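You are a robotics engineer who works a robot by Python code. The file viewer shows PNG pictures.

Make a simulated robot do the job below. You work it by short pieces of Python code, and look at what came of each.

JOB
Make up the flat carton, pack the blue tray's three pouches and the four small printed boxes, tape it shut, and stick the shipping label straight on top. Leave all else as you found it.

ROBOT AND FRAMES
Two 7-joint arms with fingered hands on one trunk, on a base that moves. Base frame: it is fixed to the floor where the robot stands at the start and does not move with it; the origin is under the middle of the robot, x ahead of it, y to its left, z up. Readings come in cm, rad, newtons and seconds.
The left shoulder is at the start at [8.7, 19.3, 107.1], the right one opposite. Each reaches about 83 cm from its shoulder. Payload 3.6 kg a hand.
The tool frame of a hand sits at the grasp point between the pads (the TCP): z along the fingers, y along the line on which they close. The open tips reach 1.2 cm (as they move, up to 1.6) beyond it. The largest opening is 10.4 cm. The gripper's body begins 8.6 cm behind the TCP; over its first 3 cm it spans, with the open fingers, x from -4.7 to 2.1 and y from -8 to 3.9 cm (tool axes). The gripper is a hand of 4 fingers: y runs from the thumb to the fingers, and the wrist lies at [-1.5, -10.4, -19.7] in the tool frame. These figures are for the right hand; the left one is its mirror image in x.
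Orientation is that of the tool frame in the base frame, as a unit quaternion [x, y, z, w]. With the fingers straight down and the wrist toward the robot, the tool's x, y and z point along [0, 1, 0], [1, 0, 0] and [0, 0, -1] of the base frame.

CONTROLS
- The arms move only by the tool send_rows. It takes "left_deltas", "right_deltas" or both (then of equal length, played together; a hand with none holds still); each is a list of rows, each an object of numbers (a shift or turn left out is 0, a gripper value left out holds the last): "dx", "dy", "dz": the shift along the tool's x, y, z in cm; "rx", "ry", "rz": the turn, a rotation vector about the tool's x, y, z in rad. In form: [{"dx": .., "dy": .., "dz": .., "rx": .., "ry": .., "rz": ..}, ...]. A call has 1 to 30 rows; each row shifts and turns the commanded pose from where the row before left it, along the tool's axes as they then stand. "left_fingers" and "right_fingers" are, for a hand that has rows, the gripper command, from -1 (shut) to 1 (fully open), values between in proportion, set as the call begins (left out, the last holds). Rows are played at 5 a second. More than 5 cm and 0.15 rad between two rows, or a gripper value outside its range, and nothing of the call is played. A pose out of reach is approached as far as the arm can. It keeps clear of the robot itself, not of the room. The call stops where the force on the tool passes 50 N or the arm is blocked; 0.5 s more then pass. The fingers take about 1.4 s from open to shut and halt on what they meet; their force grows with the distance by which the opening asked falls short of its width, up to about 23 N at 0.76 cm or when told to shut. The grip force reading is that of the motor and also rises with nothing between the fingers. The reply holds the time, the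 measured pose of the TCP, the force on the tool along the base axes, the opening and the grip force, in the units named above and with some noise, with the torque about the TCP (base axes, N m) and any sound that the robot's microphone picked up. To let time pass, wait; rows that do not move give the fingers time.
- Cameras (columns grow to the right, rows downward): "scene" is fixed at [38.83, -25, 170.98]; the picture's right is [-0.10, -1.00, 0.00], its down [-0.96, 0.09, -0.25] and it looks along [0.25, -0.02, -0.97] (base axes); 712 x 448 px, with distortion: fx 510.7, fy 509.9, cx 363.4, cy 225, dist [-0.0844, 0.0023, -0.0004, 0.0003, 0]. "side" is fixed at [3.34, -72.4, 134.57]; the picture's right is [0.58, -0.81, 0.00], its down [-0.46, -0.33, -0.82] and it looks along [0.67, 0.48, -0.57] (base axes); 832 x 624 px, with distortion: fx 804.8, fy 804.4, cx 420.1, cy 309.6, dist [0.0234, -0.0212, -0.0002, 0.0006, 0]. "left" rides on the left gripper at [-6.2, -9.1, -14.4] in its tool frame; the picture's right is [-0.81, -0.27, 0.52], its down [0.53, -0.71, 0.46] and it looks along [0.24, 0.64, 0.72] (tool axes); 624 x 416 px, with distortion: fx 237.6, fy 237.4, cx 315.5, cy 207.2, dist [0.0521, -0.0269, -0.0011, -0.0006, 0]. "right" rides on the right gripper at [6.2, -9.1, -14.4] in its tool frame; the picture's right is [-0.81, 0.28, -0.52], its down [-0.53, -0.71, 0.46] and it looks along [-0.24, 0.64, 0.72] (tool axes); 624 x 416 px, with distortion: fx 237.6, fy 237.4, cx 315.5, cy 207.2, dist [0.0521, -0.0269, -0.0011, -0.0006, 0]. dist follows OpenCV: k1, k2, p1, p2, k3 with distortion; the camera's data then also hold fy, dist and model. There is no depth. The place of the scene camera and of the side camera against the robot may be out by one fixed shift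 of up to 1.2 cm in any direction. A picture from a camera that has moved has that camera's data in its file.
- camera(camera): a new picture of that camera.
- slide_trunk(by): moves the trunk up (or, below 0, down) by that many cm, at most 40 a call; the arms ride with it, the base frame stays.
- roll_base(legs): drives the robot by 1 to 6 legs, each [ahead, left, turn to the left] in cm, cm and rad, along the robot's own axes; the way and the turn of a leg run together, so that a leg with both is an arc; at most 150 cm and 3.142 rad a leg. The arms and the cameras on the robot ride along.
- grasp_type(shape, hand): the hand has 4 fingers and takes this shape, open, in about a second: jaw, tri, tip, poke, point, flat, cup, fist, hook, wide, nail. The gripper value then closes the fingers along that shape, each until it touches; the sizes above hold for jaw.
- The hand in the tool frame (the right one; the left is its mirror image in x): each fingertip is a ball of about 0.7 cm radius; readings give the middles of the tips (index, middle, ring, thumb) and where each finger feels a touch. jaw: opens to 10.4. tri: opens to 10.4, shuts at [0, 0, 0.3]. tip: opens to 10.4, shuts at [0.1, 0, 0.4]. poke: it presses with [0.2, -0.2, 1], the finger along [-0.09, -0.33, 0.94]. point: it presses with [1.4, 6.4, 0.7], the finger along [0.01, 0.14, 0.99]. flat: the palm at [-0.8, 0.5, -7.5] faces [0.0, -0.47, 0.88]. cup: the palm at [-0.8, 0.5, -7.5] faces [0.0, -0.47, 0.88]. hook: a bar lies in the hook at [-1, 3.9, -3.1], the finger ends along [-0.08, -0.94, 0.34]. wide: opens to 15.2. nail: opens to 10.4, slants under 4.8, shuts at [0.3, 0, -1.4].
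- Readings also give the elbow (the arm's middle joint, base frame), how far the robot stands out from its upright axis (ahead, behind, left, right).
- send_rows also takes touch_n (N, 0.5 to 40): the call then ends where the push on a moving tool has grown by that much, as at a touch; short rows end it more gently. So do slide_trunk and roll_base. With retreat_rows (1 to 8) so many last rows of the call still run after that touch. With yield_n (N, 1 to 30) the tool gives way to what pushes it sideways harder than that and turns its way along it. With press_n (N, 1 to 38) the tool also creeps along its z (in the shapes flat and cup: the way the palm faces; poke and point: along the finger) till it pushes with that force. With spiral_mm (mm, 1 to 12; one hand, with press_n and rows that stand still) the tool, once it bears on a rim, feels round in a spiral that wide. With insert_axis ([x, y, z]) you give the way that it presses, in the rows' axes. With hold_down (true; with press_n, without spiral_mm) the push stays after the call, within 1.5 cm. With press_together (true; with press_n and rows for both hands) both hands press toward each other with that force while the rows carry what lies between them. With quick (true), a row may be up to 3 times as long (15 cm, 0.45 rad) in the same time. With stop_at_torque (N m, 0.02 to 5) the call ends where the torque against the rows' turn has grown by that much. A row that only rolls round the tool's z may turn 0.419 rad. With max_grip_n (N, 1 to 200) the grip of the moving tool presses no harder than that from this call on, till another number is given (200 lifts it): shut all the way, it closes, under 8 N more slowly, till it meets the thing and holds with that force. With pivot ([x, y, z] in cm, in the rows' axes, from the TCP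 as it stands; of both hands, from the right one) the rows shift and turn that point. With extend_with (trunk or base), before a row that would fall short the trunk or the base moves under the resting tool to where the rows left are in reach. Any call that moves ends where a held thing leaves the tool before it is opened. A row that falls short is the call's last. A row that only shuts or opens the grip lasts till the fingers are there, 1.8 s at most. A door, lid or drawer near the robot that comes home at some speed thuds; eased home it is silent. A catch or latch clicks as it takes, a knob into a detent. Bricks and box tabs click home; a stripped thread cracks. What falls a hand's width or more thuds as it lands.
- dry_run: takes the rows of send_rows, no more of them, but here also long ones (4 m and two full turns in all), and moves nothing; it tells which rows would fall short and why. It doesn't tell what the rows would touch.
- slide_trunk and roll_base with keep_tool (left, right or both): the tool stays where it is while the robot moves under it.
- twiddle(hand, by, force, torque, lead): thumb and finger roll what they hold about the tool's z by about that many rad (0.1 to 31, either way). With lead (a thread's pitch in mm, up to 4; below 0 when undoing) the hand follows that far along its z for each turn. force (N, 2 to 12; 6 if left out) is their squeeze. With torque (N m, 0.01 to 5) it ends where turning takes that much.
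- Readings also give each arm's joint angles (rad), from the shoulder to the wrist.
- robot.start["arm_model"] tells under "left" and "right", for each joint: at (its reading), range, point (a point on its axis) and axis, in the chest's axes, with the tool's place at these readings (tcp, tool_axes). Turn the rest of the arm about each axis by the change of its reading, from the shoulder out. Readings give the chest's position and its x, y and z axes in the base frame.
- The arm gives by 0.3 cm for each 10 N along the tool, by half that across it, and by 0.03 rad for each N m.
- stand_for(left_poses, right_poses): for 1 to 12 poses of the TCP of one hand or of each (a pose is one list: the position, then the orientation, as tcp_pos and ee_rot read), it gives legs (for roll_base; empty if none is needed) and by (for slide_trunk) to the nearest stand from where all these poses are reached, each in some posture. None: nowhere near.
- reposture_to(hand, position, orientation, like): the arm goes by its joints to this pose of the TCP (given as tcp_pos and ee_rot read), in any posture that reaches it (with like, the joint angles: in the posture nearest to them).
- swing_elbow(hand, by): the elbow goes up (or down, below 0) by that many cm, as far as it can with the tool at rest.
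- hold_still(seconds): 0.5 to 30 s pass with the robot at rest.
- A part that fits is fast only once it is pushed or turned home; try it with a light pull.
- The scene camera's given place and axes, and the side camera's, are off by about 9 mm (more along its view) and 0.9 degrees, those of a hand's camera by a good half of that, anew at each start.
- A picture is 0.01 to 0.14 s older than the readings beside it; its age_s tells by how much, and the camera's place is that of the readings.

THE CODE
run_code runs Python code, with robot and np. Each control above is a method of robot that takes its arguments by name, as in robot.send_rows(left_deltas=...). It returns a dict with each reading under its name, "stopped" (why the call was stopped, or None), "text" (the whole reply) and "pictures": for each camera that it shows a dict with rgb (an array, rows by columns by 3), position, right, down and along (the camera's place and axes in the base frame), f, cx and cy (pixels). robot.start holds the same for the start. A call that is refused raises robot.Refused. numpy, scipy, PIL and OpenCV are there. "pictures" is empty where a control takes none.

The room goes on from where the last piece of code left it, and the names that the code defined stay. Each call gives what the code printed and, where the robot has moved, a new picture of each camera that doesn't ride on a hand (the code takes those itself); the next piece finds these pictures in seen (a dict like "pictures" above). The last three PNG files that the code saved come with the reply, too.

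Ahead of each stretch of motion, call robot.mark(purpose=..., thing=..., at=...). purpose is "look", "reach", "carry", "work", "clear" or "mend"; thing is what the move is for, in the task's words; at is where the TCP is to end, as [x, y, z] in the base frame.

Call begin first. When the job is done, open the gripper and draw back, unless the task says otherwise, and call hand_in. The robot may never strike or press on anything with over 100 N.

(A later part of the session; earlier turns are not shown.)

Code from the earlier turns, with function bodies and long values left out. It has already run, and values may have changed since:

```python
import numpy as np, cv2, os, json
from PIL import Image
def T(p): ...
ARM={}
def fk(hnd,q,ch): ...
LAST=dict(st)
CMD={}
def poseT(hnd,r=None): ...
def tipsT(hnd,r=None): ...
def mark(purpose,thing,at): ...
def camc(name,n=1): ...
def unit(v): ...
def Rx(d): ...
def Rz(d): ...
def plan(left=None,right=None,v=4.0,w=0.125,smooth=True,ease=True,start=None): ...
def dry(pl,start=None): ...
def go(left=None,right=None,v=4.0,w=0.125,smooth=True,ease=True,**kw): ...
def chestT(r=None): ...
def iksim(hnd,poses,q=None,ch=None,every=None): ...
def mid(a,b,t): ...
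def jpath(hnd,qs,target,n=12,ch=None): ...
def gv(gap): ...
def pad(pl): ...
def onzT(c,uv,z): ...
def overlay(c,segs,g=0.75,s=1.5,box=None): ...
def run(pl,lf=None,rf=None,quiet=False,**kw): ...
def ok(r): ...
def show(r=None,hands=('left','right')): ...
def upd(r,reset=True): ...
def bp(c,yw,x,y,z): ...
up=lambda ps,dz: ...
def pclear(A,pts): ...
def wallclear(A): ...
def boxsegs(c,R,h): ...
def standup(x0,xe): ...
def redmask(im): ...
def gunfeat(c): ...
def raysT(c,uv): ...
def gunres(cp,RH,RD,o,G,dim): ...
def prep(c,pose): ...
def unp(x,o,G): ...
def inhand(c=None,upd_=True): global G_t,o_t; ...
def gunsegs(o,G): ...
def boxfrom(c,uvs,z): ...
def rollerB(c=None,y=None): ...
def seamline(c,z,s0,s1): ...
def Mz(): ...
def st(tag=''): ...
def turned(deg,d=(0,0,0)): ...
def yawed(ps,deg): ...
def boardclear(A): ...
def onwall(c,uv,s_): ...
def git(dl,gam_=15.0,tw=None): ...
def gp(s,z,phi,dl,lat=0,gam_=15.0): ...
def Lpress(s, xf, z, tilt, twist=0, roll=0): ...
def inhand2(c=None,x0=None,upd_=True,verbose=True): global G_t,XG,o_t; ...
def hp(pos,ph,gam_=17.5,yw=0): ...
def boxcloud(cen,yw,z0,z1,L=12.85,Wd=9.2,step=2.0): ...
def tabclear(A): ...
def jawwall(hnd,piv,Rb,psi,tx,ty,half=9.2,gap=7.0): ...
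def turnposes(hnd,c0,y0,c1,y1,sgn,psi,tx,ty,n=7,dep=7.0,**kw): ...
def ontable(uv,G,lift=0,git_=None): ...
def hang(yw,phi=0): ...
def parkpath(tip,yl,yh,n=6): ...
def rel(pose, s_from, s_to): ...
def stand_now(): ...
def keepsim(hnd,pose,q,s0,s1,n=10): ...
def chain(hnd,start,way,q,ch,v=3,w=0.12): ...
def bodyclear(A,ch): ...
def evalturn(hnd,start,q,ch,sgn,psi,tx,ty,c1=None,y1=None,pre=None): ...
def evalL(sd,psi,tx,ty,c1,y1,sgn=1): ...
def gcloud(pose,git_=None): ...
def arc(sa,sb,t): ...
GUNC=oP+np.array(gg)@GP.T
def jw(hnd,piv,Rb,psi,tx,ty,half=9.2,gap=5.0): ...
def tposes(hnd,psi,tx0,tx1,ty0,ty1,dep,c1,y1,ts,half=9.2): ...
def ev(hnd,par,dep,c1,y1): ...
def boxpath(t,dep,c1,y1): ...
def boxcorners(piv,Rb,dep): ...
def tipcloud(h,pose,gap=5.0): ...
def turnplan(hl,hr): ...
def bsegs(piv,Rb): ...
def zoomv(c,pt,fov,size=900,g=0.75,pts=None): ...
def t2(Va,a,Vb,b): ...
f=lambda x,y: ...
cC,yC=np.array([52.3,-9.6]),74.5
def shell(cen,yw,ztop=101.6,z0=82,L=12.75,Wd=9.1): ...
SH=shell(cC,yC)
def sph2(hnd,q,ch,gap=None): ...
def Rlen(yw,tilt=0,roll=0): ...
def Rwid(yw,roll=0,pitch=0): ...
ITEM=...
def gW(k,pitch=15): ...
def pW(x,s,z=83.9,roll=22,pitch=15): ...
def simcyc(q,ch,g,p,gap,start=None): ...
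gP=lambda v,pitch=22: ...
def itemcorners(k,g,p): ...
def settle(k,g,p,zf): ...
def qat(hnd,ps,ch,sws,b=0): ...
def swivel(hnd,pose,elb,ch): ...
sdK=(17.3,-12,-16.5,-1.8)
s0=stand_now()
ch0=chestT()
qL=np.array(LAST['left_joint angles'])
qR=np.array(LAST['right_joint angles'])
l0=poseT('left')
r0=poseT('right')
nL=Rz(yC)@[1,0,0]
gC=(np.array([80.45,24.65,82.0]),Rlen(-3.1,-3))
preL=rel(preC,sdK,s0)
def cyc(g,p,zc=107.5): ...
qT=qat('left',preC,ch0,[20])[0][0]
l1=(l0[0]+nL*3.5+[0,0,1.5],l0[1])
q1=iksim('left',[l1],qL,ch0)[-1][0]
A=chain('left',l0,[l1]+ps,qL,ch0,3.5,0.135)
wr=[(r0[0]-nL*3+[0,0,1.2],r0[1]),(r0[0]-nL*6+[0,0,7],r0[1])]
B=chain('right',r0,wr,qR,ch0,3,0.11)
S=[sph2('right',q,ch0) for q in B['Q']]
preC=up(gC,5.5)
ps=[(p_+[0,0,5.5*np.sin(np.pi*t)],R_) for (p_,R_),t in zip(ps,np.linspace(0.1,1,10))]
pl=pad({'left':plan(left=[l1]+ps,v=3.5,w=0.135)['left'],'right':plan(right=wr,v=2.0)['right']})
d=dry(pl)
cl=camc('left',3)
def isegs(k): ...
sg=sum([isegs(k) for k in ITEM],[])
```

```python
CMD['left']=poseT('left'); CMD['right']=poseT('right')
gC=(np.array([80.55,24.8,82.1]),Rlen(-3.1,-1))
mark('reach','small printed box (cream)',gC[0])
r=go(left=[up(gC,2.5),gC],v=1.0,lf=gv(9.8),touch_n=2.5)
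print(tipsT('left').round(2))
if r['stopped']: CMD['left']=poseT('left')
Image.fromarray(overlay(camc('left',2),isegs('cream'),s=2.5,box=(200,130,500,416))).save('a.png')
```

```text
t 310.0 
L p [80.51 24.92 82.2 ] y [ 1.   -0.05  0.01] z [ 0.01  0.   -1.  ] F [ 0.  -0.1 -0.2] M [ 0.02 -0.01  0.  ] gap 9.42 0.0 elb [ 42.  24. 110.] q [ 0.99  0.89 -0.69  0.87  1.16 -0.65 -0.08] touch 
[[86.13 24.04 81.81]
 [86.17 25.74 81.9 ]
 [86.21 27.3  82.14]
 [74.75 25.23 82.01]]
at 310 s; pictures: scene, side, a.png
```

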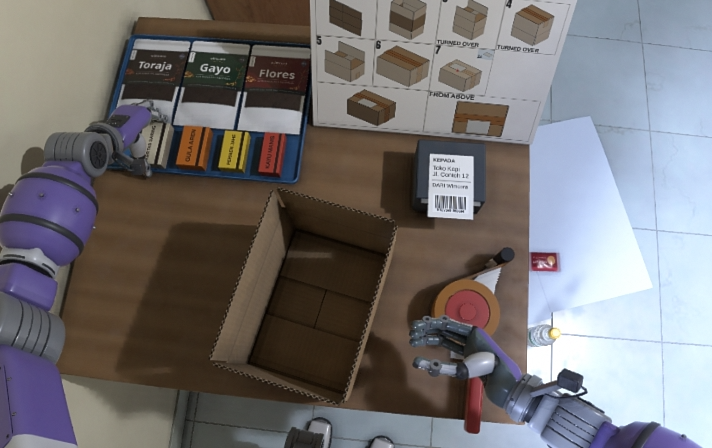

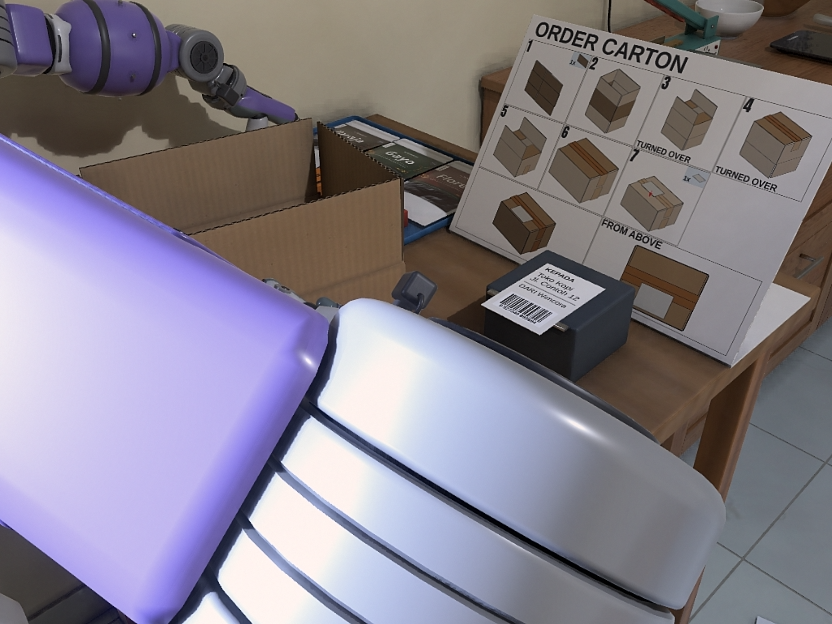

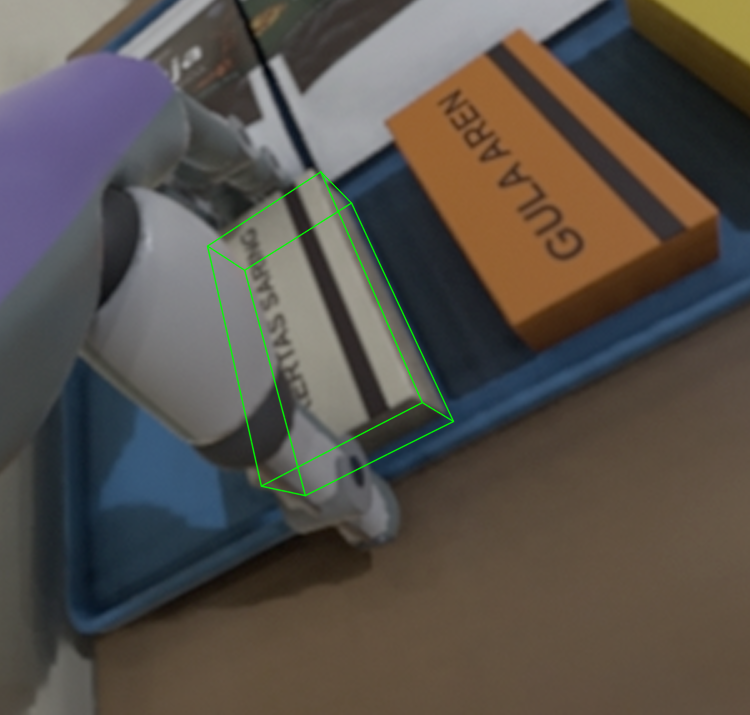

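```python
gC=up(gC,-0.25)
r=run({'left':[gC]*3},lf=gv(6.8),max_grip_n=9); print(tipsT('left').round(2))
if 7.3<LAST['left_finger_gap']<8.8 and LAST['left_grasp_force']>4:
    gA=poseT('left')
    pC=settle('cream',gA,(bp(cC,yC,1.5,-3.5,86),Rlen(-15.5,24)),82.0); a,b=cyc(gC,pC)
    pl=plan(left=b[:3]+[up(pC,20)],v=3.5,w=0.12); o=iksim('left',pl['left'],every=4); ch=chestT()
    S=[sph2('left',x[0],ch,8.3) for x in o]; print('carton',np.round([pclear(x,SH) for x in S],1),'wall %.1f'%min(wallclear(x) for x in S))
    print('item',np.round([pclear(np.c_[itemcorners('cream',gA,p_),np.zeros(8)],SH) for p_ in pl['left']],1),[p_[0].round(0).tolist() for p_ in pl['left'][::3]])
    dry(pl)
```

```text
t 312.1 
L p [80.56 24.92 81.95] y [ 1.   -0.05  0.01] z [ 0.01  0.   -1.  ] F [-1.2  0.3  2.5] M [ 0.04  0.16 -0.03] gap 8.06 4.5 elb [ 43.  24. 111.] q [ 0.99  0.89 -0.69  0.86  1.16 -0.65 -0.09] touch [[-0.58, 4.06, 0.41], [1.17, 4.12, 0.37], [2.71, 4.09, -0.03], [0.03, -4.59, 0.51]]
[[85.24 24.03 81.67]
 [85.31 25.7  81.59]
 [85.3  27.36 82.01]
 [75.45 25.13 81.66]]
l 0 [ 0.98  0.93 -0.69  0.94  1.14 -0.68 -0.03] err 0.0 elb [ 42.  25. 111.] wr [ 70.  27. 103.]
l 4 [ 1.1   1.   -0.73  1.33  0.98 -1.02  0.31] err 0.0 elb [ 43.  27. 114.] wr [ 71.  19. 113.]
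l 8 [ 1.26  0.95 -0.75  1.61  0.97 -1.42  0.51] err 0.0 elb [ 45.  25. 116.] wr [ 69.  10. 122.]
l 12 [ 1.44  0.9  -0.84  1.89  1.11 -1.74  0.77] err 0.0 elb [ 48.  23. 118.] wr [ 63.   2. 129.]
l 16 [ 1.65  0.83 -1.19  2.12  1.3  -1.74  1.16] err 0.0 elb [ 50.  21. 121.] wr [ 56.  -7. 128.]
l 17 [ 1.68  0.82 -1.24  2.14  1.32 -1.71  1.19] err 0.0 elb [ 50.  21. 121.] wr [ 55.  -7. 128.]
carton [16.3 17.5 17.9 16.9 15.  13.8 13.4 13.7 12.3 10.3  8.6  7.5  6.   4.   3.2  3.1  3.8  4.4] wall 4.0
item [28.4 28.1 25.9 23.4 20.9 18.4 15.9 13.4 10.9  8.5  6.5  5.5  4.4  3.1  2.9  3.   4.4  5.1] [[81.0, 25.0, 84.0], [80.0, 19.0, 91.0], [79.0, 12.0, 97.0], [74.0, 6.0, 103.0], [67.0, -1.0, 107.0], [60.0, -7.0, 107.0]]
every row is in reach
at 312 s; pictures: scene, side
```

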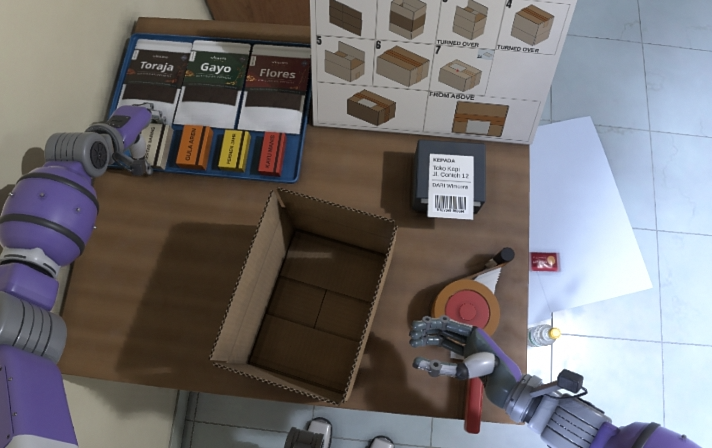

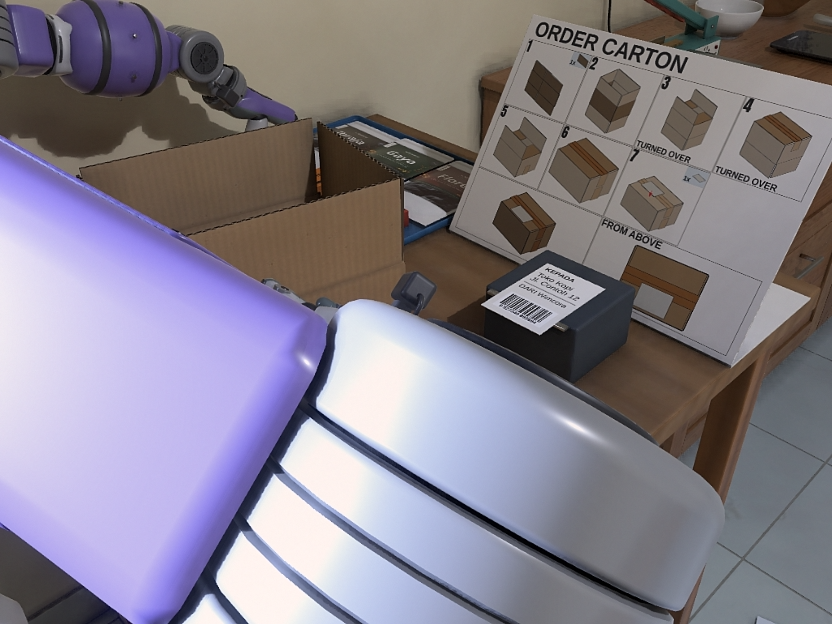

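```python
mark('carry','small printed box (cream): into the carton',pC[0])
r=run(pl)
csn=camc('scene',2); cl=camc('left',2)
def csegs(cen,yw,z0=80.2,z1=101.6): return boxsegs(np.r_[cen,(z0+z1)/2],Rz(yw),np.array([9.1,12.7,(z1-z0)/2]))
Image.fromarray(np.hstack([overlay(cl,csegs(cC,yC)),overlay(csn,csegs(cC,yC),box=(100,32,500,448))])).save('a.png')
ch=chestT(); pl=plan(left=[pC],v=3.0); o=iksim('left',pl['left'],every=3); print(np.round([[pclear(A[:10],SH),pclear(A[10:],SH)] for A in [sph2('left',x[0],ch,8.3) for x in o]],1).T, swivel('left',pC,o[-1][2],ch))
for sw in (80,95,110): q=qat('left',pC,ch,[sw])[0][0]; print(sw,pclear(sph2('left',q,ch,8.3)[:10],SH),fk('left',q,ch)[2][3])
```

```text
t 316.0 
L p [ 56.18  -9.12 105.39] y [ 0.88 -0.25 -0.41] z [-0.39  0.11 -0.91] F [-0.2  0.5  0.4] M [-0.04  0.    0.01] gap 8.01 8.8 elb [ 50.  20. 120.] q [ 1.58  0.8  -1.13  2.13  1.28 -1.78  1.16] touch [[-0.55, 4.3, 0.47], [1.11, 4.21, 0.44], [2.74, 4.02, 0.04], [0.02, -4.43, 0.17]]
l 0 [ 1.6   0.82 -1.2   2.15  1.26 -1.72  1.18] err 0.0 elb [ 50.  21. 120.] wr [ 55.  -7. 126.]
l 3 [ 1.45  0.82 -1.32  2.11  1.06 -1.56  1.16] err 0.0 elb [ 49.  21. 116.] wr [ 55.  -7. 117.]
l 6 [ 1.3   0.79 -1.42  1.98  0.88 -1.39  1.14] err 0.0 elb [ 47.  20. 113.] wr [ 55.  -7. 109.]
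l 7 [ 1.28  0.78 -1.43  1.96  0.86 -1.36  1.14] err 0.0 elb [ 47.  20. 112.] wr [ 55.  -7. 108.]
[[15.3 13.2 11.   8.9  6.6  4.3  2.   1.1]
 [ 3.3  1.9  1.9  2.   2.   2.   2.   1.9]] 90
80 -0.14087359460740778 [ 44.93  19.88 108.53]
95 1.9433715643761929 [ 48.58  20.03 114.81]
110 3.235094771618802 [ 50.6   18.93 119.08]
at 316 s; pictures: scene, side, a.png
```

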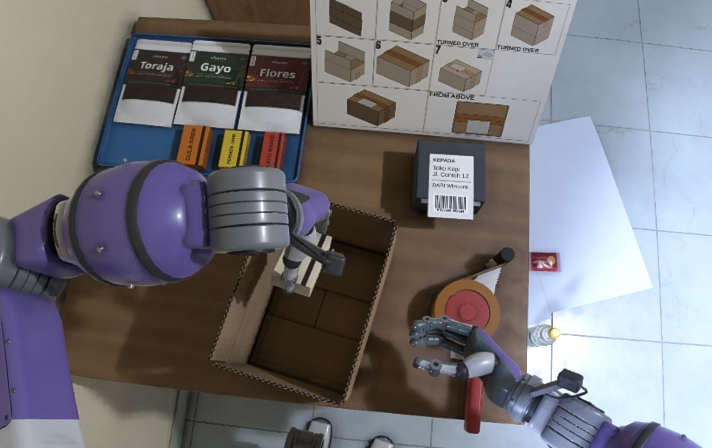

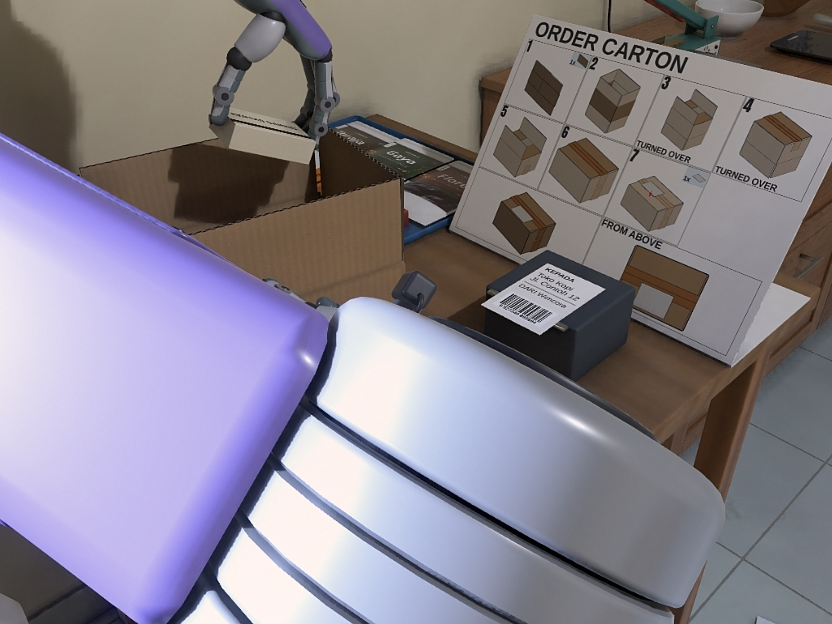

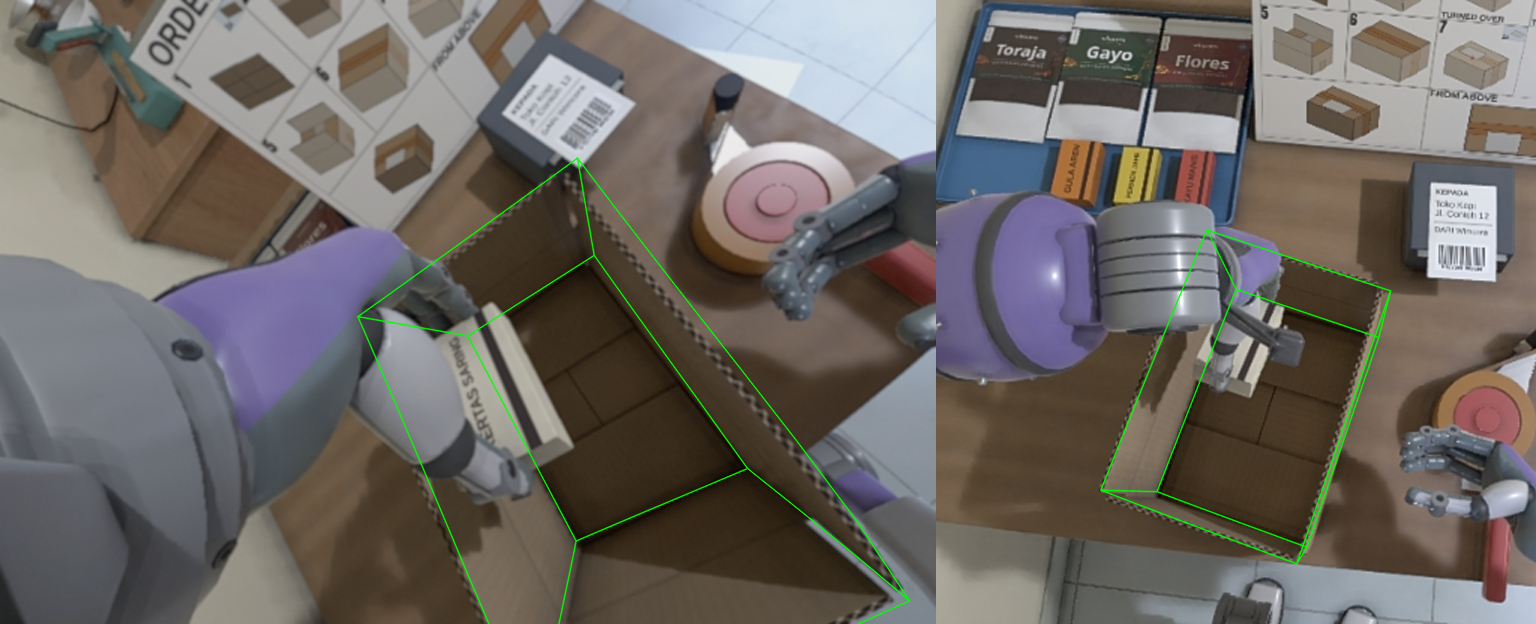

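```python
r=robot.swing_elbow(hand='left',by=4); upd(r); show(r,('left',))
pC=settle('cream',gA,(bp(cC,yC,1.5,-4,86),Rlen(-15.5,20)),81.0)
pl=plan(left=[up(pC,2.2)],v=3.0); o=iksim('left',plan(left=[pC],v=3.0)['left']); cl_=np.array([[pclear(A[:10],SH),pclear(A[10:],SH)] for A in [sph2('left',x[0],ch,9) for x in o]]); print(pC[0],cl_.round(1).T)
assert cl_.min()>0.6
d=dry(plan(left=[pC],v=3.0)); assert 'every row is in reach' in d['text']
ok(run(pl,quiet=True))
r=go(left=[pC],v=0.5,ease=False,touch_n=1.5)
print(itemcorners('cream',gA,poseT('left'))[:,2].min())
Image.fromarray(overlay(camc('left',2),[],g=0.6)).save('a.png')
```

```text
t 317.0 
L p [ 56.22  -9.11 105.38] y [ 0.88 -0.25 -0.41] z [-0.4   0.11 -0.91] F [-1.   0.   0.6] M [ 0.   -0.02  0.02] gap 8.01 8.6 elb [ 50.  21. 123.] q [ 1.76  0.84 -1.35  2.13  1.35 -1.64  1.19] touch [[-0.57, 4.28, 0.4], [1.06, 4.19, 0.43], [2.76, 4.14, -0.01], [0.03, -4.28, 0.2]]
[56.56 -9.22 84.05] [[16.5 14.4 12.4 10.2  8.   5.8  3.6  1.4  0.5]
 [ 2.9  1.5  1.5  1.4  1.3  1.3  1.4  1.3  1.2]]
Traceback (most recent call last):
  File "code224", line 4, in <module>
    assert cl_.min()>0.6
           ^^^^^^^^^^^^^
AssertionError
at 317 s; pictures: scene, side
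```

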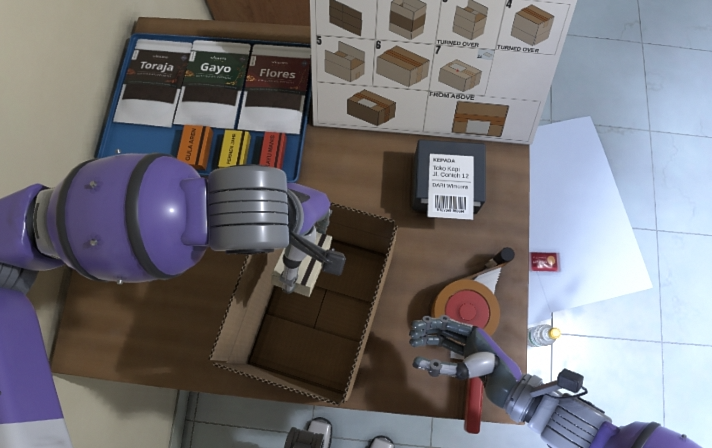

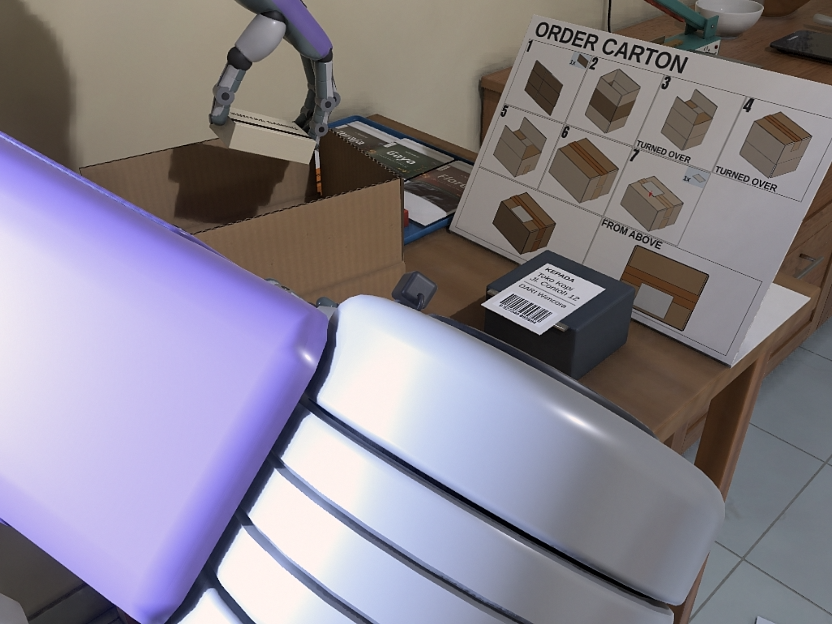

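```python
pC=settle('cream',gA,(bp(cC,yC,1.0,-3.7,86),Rlen(-15.5,24)),81.3)
o=iksim('left',plan(left=[pC],v=3.0)['left']); cl_=np.array([[pclear(A[:10],SH),pclear(A[10:],SH)] for A in [sph2('left',x[0],ch,9) for x in o]]); print(pC[0],cl_.round(1).T)
assert cl_.min()>0.9
d=dry(plan(left=[pC],v=3.0)); assert 'every row is in reach' in d['text']
ok(go(left=[up(pC,1.8)],v=3.0,quiet=True))
r=go(left=[pC],v=0.5,ease=False,touch_n=1.5)
print(itemcorners('cream',gA,poseT('left'))[:,2].min())
Image.fromarray(overlay(camc('left',2),[],g=0.55)).save('a.png')
```

```text
[56.13 -9.63 84.56] [[16.5 14.5 12.5 10.4  8.2  6.1  3.9  1.8  0.9]
 [ 2.9  1.5  1.5  1.5  1.4  1.5  1.5  1.4  1.4]]
every row is in reach
t 320.2 
L p [56.14 -9.63 84.51] y [ 0.88 -0.24 -0.41] z [-0.39  0.11 -0.91] F [ 0.  -0.3 -1. ] M [0.04 0.01 0.04] gap 7.92 9.3 elb [ 49.  20. 114.] q [ 1.4   0.77 -1.59  1.93  0.89 -1.28  1.21] touch [[-0.66, 4.29, 0.37], [1.13, 4.23, 0.4], [2.65, 4.06, -0.03], [0.01, -4.3, 0.31]]
81.24097003647287
at 320 s; pictures: scene, side, a.png
```

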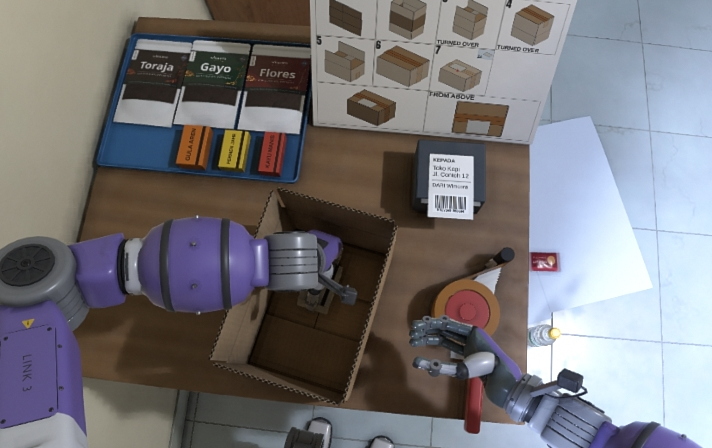

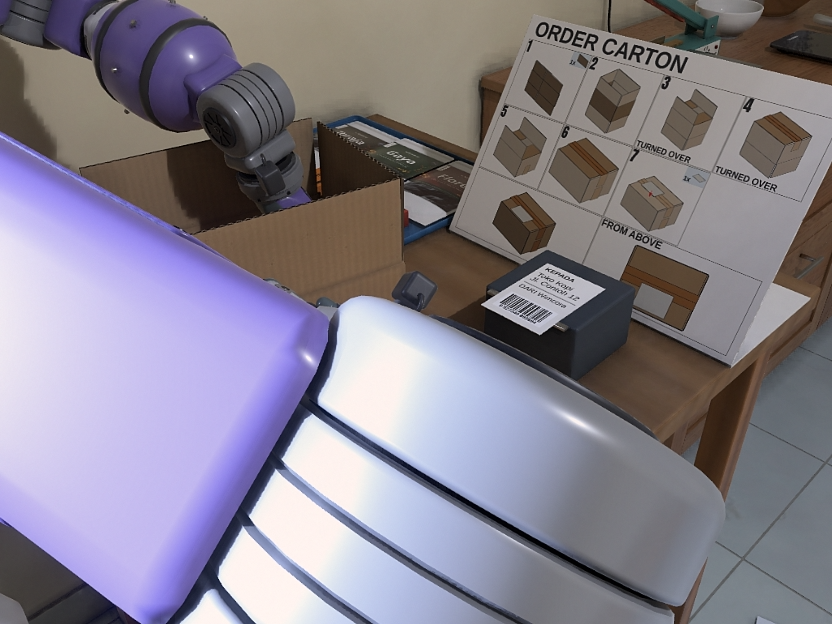

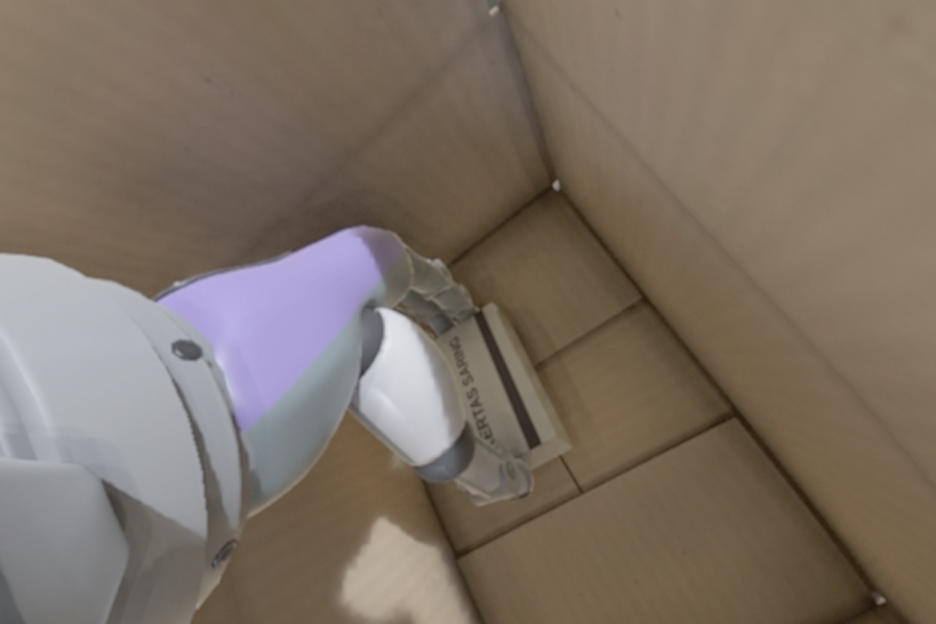

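```python
mark('clear','small printed box (cream)',up(pC,4)[0])
r=run({'left':[CMD['left']]*2+[up(pC,1.0),up(pC,3.5)]},lf=gv(9.6),quiet=True); print([l for l in r['text'].split('\n') if 'heard' in l])
gY=gW('yellow',18); preY=up(gY,5.5); c0=CMD['left']
way=[(np.r_[c0[0][:2],99],c0[1]),(np.array([61,-6,106.5]),mid(c0[1],gY[1],0.25)),(np.array([72,3,103.]),mid(c0[1],gY[1],0.7)),(np.array([78,8.5,93.]),mid(c0[1],gY[1],0.97)),preY]
def chk(way,gap,v=4.0,w=0.13,item=None,q=None,start=None,ch=None):
    ch=ch or chestT(); pl=plan(left=way,v=v,w=w,start={'left':start} if start else None); o=iksim('left',pl['left'],q,ch); S=[sph2('left',x[0],ch,gap) for x in o]; Q=np.array([x[0] for x in o]); rg=ARM['left']['rng']; m=np.minimum(Q-rg[:,0],rg[:,1]-Q)
    a,h,wl_=min(pclear(A[:10],SH) for A in S),min(pclear(A[10:],SH) for A in S),min(wallclear(A) for A in S)
    it=min(pclear(np.c_[item(p_),np.zeros(len(item(p_)))],SH) for p_ in pl['left']) if item else 9
    print(len(S),'rows err %.1f m %.2f j%d | arm %.1f hand %.1f item %.1f wall %.1f board %.1f | elb'%(max(x[1] for x in o),m.min(),m.min(0).argmin()+1,a,h,it,wl_,min(boardclear(A[A[:,1]-A[:,3]<-3]) if (A[:,1]-A[:,3]<-3).any() else 99 for A in S)),o[-1][2].round(0),Q[-1].round(2))
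    return pl,min(a,h,it,wl_-1),Q[-1]
pl,c_,q_=chk(way,9.0)
d=dry(pl); assert 'every row is in reach' in d['text'] and c_>0.8
mark('reach','small printed box (yellow)',preY[0])
r=run(pl,lf=gv(5.9))
cl=camc('left',3); csn=camc('scene',3); sg=sum([isegs(k) for k in('red','yellow','orange')],[])
Image.fromarray(np.hstack([overlay(cl,sg,s=2),overlay(csn,sg+csegs(cC,yC),s=2,box=(80,32,480,448))])).save('a.png')
```

```text
[]
17 rows err 0.0 m 0.37 j4 | arm 5.6 hand 1.1 item 9.0 wall 3.3 board 21.2 | elb [ 47.  22. 115.] [ 1.33  0.83 -1.17  0.83  2.04 -1.04 -1.85]
every row is in reach
t 326.3 
L p [79.28  9.41 87.09] y [-0.04 -1.    0.  ] z [ 0.31 -0.01 -0.95] F [ 0.7  0.  -0.8] M [ 0.   -0.01  0.03] gap 5.85 0.1 elb [ 47.  21. 115.] q [ 1.33  0.83 -1.17  0.82  2.04 -1.04 -1.85] touch
at 326 s; pictures: scene, side
```

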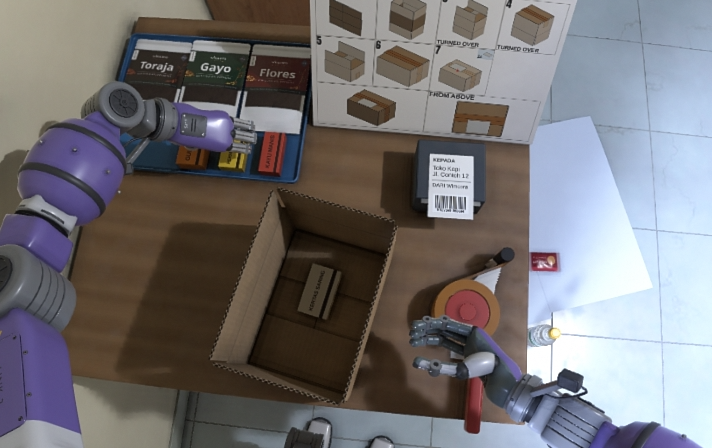

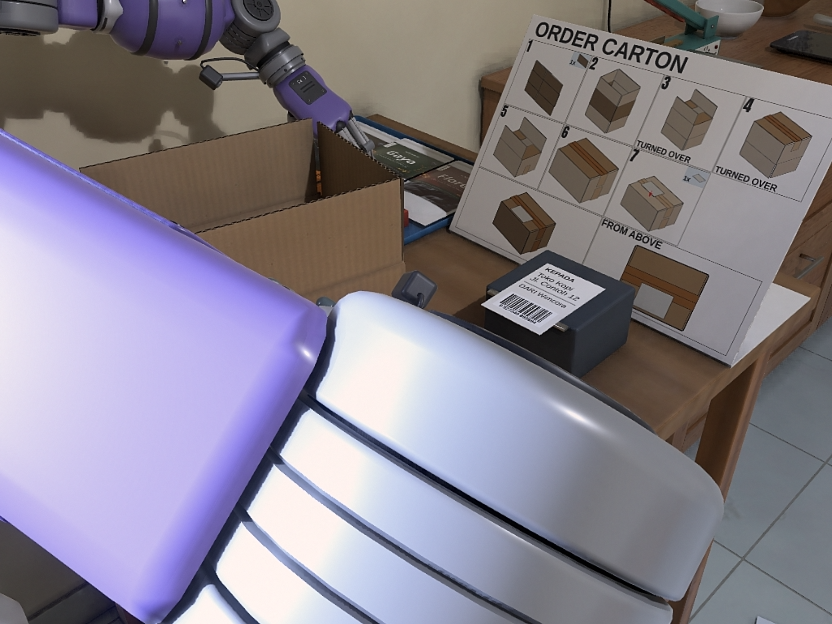

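```python
Image.fromarray(np.hstack([overlay(cl,sg,s=2,box=(150,50,624,416)),overlay(csn,sg+csegs(cC,yC),s=2,box=(80,60,480,426))])).save('a.png')
print(tipsT('left').round(2))
```

```text
[[78.74  5.72 86.49]
 [80.31  5.77 87.07]
 [81.73  5.65 87.92]
 [79.54 12.98 86.81]]
at 326 s; pictures: a.png
```

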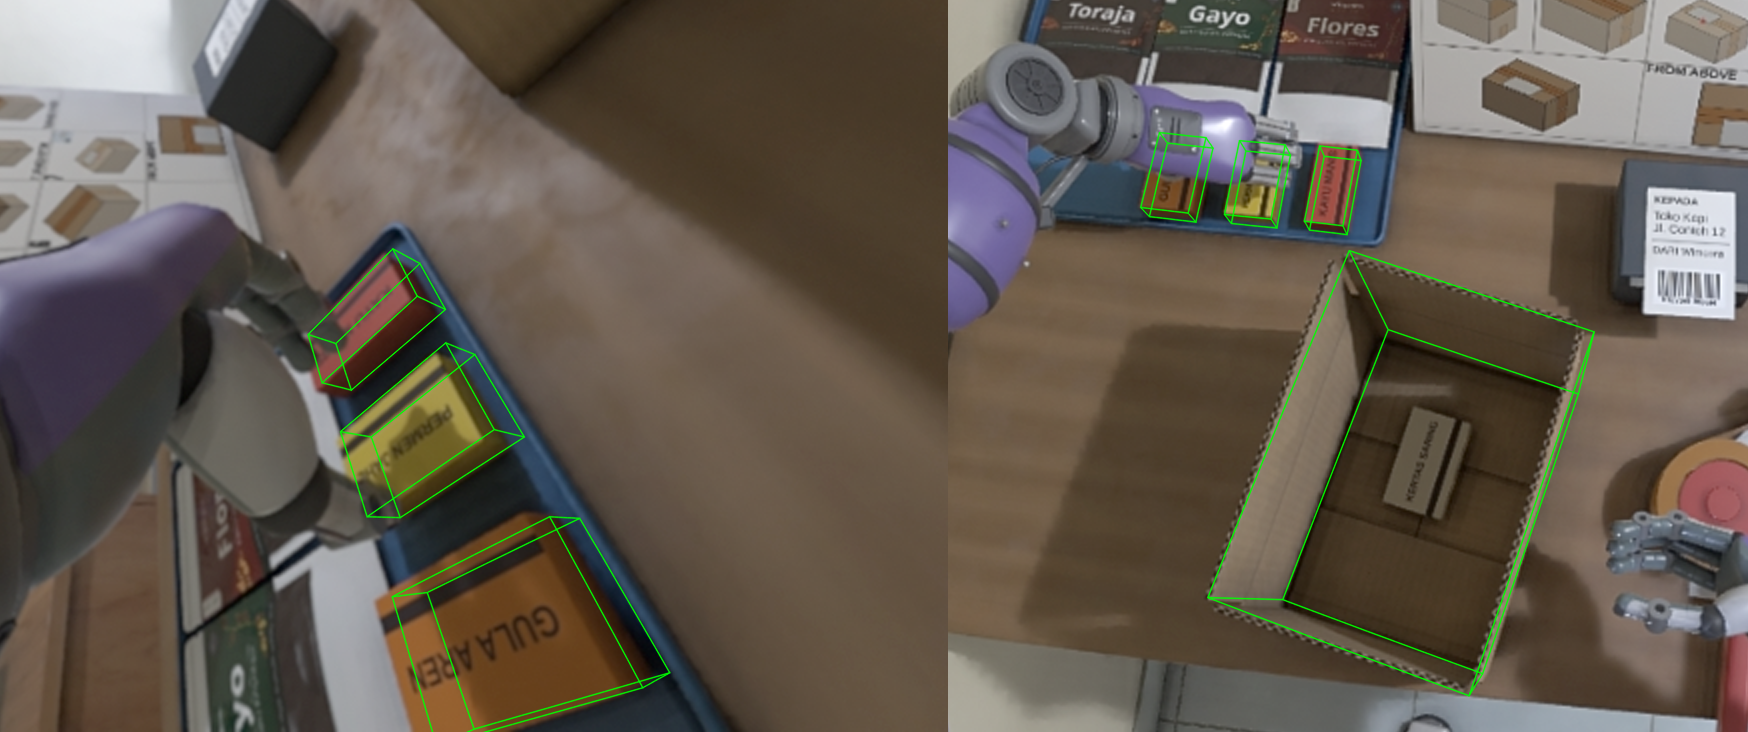

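```python
for k in('red','yellow','orange'): a=list(ITEM[k]); a[0]+=0.45; a[1]+=0.05; ITEM[k]=tuple(a)
def gW(k,pitch=18): u,v,w_,l_,yw=ITEM[k]; return (np.array([u-0.5,v,81.7]),Rwid(yw,0,pitch))
def pW(x,s,z=83.9,roll=22,pitch=15,yaw=0): return (bp(cC,yC,x,s,z),Rz(yC-90+yaw)@Rx(roll)@Rwid(0,0,pitch))
gY=gW('yellow'); qg=iksim('left',[gY])[-1][0]
def carry(g,p,zc=107.5,dz=2):
    b=cyc(g,p,zc)[1]; return b[:-1]+[up(p,dz)]
for x,s,ro,pi_,yw in [(1.8,5.7,20,-5,0),(1.8,5.7,18,0,0),(2.2,5.7,18,5,0),(2.2,5.7,15,5,0),(2.2,5.7,20,10,0),(0.5,4.5,20,10,75)]:
    p=settle('yellow',gY,pW(x,s,84,ro,pi_,yw),81.2); print((x,s,ro,pi_,yw),'z %.1f'%p[0][2],end=' '); chk(carry(gY,p,dz=0),5.4,item=lambda p_:itemcorners('yellow',gY,p_),q=qg,start=gY)
```

```text
(1.8, 5.7, 20, -5, 0) z 84.8 19 rows err 0.0 m 0.21 j4 | arm 1.5 hand -0.0 item 2.1 wall 4.8 board 22.8 | elb [ 46.  23. 115.] [ 1.4   0.9  -1.67  2.09  1.24 -1.07 -0.38]
(1.8, 5.7, 18, 0, 0) z 84.5 19 rows err 0.0 m 0.14 j4 | arm 1.2 hand -1.0 item 2.3 wall 3.9 board 23.2 | elb [ 45.  24. 115.] [ 1.36  0.94 -1.67  2.15  1.14 -1.01 -0.39]
(2.2, 5.7, 18, 5, 0) z 84.2 19 rows err 0.0 m 0.08 j4 | arm 0.8 hand -1.8 item 2.2 wall 3.1 board 23.4 | elb [ 45.  25. 115.] [ 1.33  0.98 -1.67  2.2   1.01 -0.98 -0.38]
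(2.2, 5.7, 15, 5, 0) z 84.1 19 rows err 0.0 m 0.08 j4 | arm -0.1 hand -1.6 item 2.3 wall 2.6 board 23.5 | elb [ 44.  26. 115.] [ 1.31  1.01 -1.65  2.19  1.05 -0.92 -0.43]
(2.2, 5.7, 20, 10, 0) z 83.9 19 rows err 0.0 m 0.02 j4 | arm 0.7 hand -0.5 item 2.4 wall 2.8 board 23.7 | elb [ 44.  25. 115.] [ 1.31  0.97 -1.69  2.24  0.86 -1.   -0.32]
(0.5, 4.5, 20, 10, 75) z 83.9 19 rows err 0.0 m 0.03 j4 | arm 0.4 hand 0.0 item 2.1 wall 3.7 board 23.4 | elb [ 48.  20. 114.] [ 1.41  0.76 -1.81  2.22  0.59 -1.41  1.23]
at 326 s; pictures: none, as the robot has not moved
```

```python
for x,s,ro,pi_,yw in [(1.5,4.6,27,5,85),(2,4.6,25,0,85),(1.5,5.2,26,-3,30),(1.8,5.5,22,-12,0),(-3.4,-5,14,0,0),(-3.4,3,14,-3,0),(-3.0,3.5,16,-5,0),(-3.2,-5,16,4,0)]:
    p=settle('yellow',gY,pW(x,s,84,ro,pi_,yw),81.3); print((x,s,ro,pi_,yw),'z %.1f'%p[0][2],end=' '); chk(carry(gY,p,dz=0),5.4,item=lambda p_:itemcorners('yellow',gY,p_),q=qg,start=gY)
print([((onzT(csn,((x-948)/2+80,y/2+60),83.0)-[*cC,0])@Rz(yC)).round(1) for x,y in[(1414,406),(1471,420),(1441,518),(1383,503)]])
```

```text
(1.5, 4.6, 27, 5, 85) z 84.4 20 rows err 0.0 m 0.12 j4 | arm 1.4 hand 1.3 item 1.2 wall 4.3 board 24.3 | elb [ 48.  21. 115.] [ 1.45  0.81 -1.78  2.16  0.82 -1.35  1.31]
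(2, 4.6, 25, 0, 85) z 84.7 19 rows err 0.0 m 0.09 j4 | arm 2.1 hand 1.9 item 1.2 wall 3.7 board 25.5 | elb [ 47.  23. 116.] [ 1.43  0.89 -1.75  2.2   0.79 -1.26  1.31]
(1.5, 5.2, 26, -3, 30) z 84.9 19 rows err 0.0 m 0.17 j4 | arm 2.2 hand -0.1 item 1.3 wall 4.8 board 21.7 | elb [ 47.  22. 116.] [ 1.44  0.86 -1.73  2.13  1.04 -1.12  0.28]
(1.8, 5.5, 22, -12, 0) z 85.3 19 rows err 0.0 m 0.31 j4 | arm 1.8 hand 2.2 item 1.7 wall 5.9 board 22.3 | elb [ 48.  22. 115.] [ 1.44  0.84 -1.67  2.    1.38 -1.14 -0.39]
(-3.4, -5, 14, 0, 0) z 84.5 18 rows err 0.0 m 0.52 j4 | arm 0.6 hand -0.4 item 1.5 wall 7.9 board 18.7 | elb [ 50.  17. 114.] [ 1.44  0.67 -1.61  1.73  1.4  -0.98 -0.61]
(-3.4, 3, 14, -3, 0) z 84.7 19 rows err 0.0 m 0.29 j4 | arm 0.7 hand -0.4 item 2.2 wall 6.0 board 19.4 | elb [ 48.  20. 114.] [ 1.4   0.78 -1.66  2.    1.27 -0.98 -0.39]
(-3.0, 3.5, 16, -5, 0) z 84.8 19 rows err 0.0 m 0.30 j4 | arm 0.9 hand -0.2 item 2.3 wall 6.2 board 21.0 | elb [ 48.  20. 114.] [ 1.42  0.77 -1.66  2.    1.29 -1.02 -0.37]
(-3.2, -5, 16, 4, 0) z 84.3 18 rows err 0.0 m 0.52 j4 | arm 0.7 hand -0.4 item 1.4 wall 7.5 board 18.9 | elb [ 50.  17. 114.] [ 1.45  0.68 -1.63  1.79  1.28 -0.97 -0.55]
[array([ 3.8, -6.4, 83. ]), array([-1.3, -6.9, 83. ]), array([-1.7,  1.8, 83. ]), array([ 3.3,  2.3, 83. ])]
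at 326 s; pictures: none, as the robot has not moved
```

```python
def pick_small(k,g,gap_close,name):
    mark('reach',name,g[0]); r=ok(go(left=[g],v=1.8,quiet=True))
    r=run({'left':[g]*2},lf=gv(gap_close),max_grip_n=9,quiet=True)
    print('grip',LAST['left_finger_gap'],LAST['left_grasp_force'],T(LAST['left_force']).round(1),LAST['left_touch'],tipsT('left').round(1).tolist())
    assert abs(LAST['left_finger_gap']-ITEM[k][2])<0.7 and LAST['left_grasp_force']>3
def put_small(k,g,p,name,gap_open):
    pl,c_,q_=chk(carry(g,p,dz=0),gap_open,item=lambda p_:itemcorners(k,g,p_),v=3.6,w=0.12); d=dry(pl); assert 'every row is in reach' in d['text'] and c_>0.7
    mark('carry',name+': into the carton',p[0]); r=ok(run(pl)); print([l for l in r['text'].split('\n') if 'heard' in l])
pY=settle('yellow',gY,pW(3.3,6.5,84,22,-13),81.2)
pl,c_,q_=chk(carry(gY,pY,dz=0),5.6,item=lambda p_:itemcorners('yellow',gY,p_),q=qg,start=gY); print(pY[0]); assert c_>0.7
pick_small('yellow',gY,3.0,'small printed box (yellow)')
put_small('yellow',gY,pY,'small printed box (yellow)',5.6)
Image.fromarray(overlay(camc('left',2),[],g=0.55)).save('a.png')
```

```text
19 rows err 0.0 m 0.28 j4 | arm 1.2 hand 1.2 item 0.6 wall 5.1 board 22.4 | elb [ 47.  23. 116.] [ 1.42  0.89 -1.67  2.03  1.39 -1.14 -0.41]
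[46.92 -4.68 85.24]
Traceback (most recent call last):
  File "code230", line 10, in <module>
    pl,c_,q_=chk(carry(gY,pY,dz=0),5.6,item=lambda p_:itemcorners('yellow',gY,p_),q=qg,start=gY); print(pY[0]); assert c_>0.7
                                                                                                                       ^^^^^^
AssertionError
at 326 s; pictures: none, as the robot has not moved
```

```python
def carry(g,p,zc=107.5,dz=0):
    dv=np.clip(g[0][1]-6,1.5,11); m1=np.r_[g[0][:2]+[-1,-dv],zc-12]; far=bp(cC,yC,3,-11,zc); d=unit(far[:2]-p[0][:2])
    way=[up(g,4),(m1,mid(g[1],p[1],0.2)),(far,mid(g[1],p[1],0.65))]
    if np.linalg.norm(far[:2]-p[0][:2])>11: way.append((np.r_[p[0][:2]+d*3.5+Rz(yC)[:2,0]*-0.8,zc-3],mid(g[1],p[1],0.95)))
    return way+[(np.r_[p[0][:2]+Rz(yC)[:2,0]*-0.4,zc-10],p[1]),up(p,dz)]
pl,c_,q_=chk(carry(gY,pY),5.6,item=lambda p_:itemcorners('yellow',gY,p_),q=qg,start=gY); assert c_>0.7
pick_small('yellow',gY,3.0,'small printed box (yellow)')
put_small('yellow',gY,pY,'small printed box (yellow)',5.6)
Image.fromarray(overlay(camc('left',2),[],g=0.55)).save('a.png')
```

```text
20 rows err 0.0 m 0.29 j4 | arm 1.2 hand 1.2 item 1.7 wall 7.1 board 16.2 | elb [ 47.  23. 116.] [ 1.44  0.89 -1.69  2.03  1.4  -1.13 -0.41]
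grip 4.03 8.9 [-1.5 -0.   3.1] [[-0.78, 2.59, 0.66], [1.1, 2.25, 0.45], [2.7, 2.0, 0.01], [-0.1, -2.33, 0.3]] [[79.2, 6.6, 81.2], [80.8, 6.6, 81.7], [82.3, 6.6, 82.5], [79.9, 12.2, 81.4]]
22 rows err 0.0 m 0.29 j4 | arm 1.2 hand 1.2 item 1.8 wall 7.1 board 16.4 | elb [ 47.  23. 116.] [ 1.46  0.9  -1.71  2.04  1.4  -1.12 -0.4 ]
every row is in reach
t 333.9 
L p [46.99 -4.67 85.16] y [-0.24 -0.9  -0.37] z [-0.13  0.41 -0.9 ] F [ 0.4  0.7 -0.5] M [-0.01 -0.   -0.01] gap 4.05 8.4 elb [ 47.  23. 116.] q [ 1.42  0.9  -1.66  2.04  1.39 -1.14 -0.41] touch [[-0.63, 2.31, 0.37], [1.1, 2.28, 0.41], [2.65, 2.0, 0.35], [0.09, -2.21, 0.27]]
[]
at 334 s; pictures: scene, side, a.png
```

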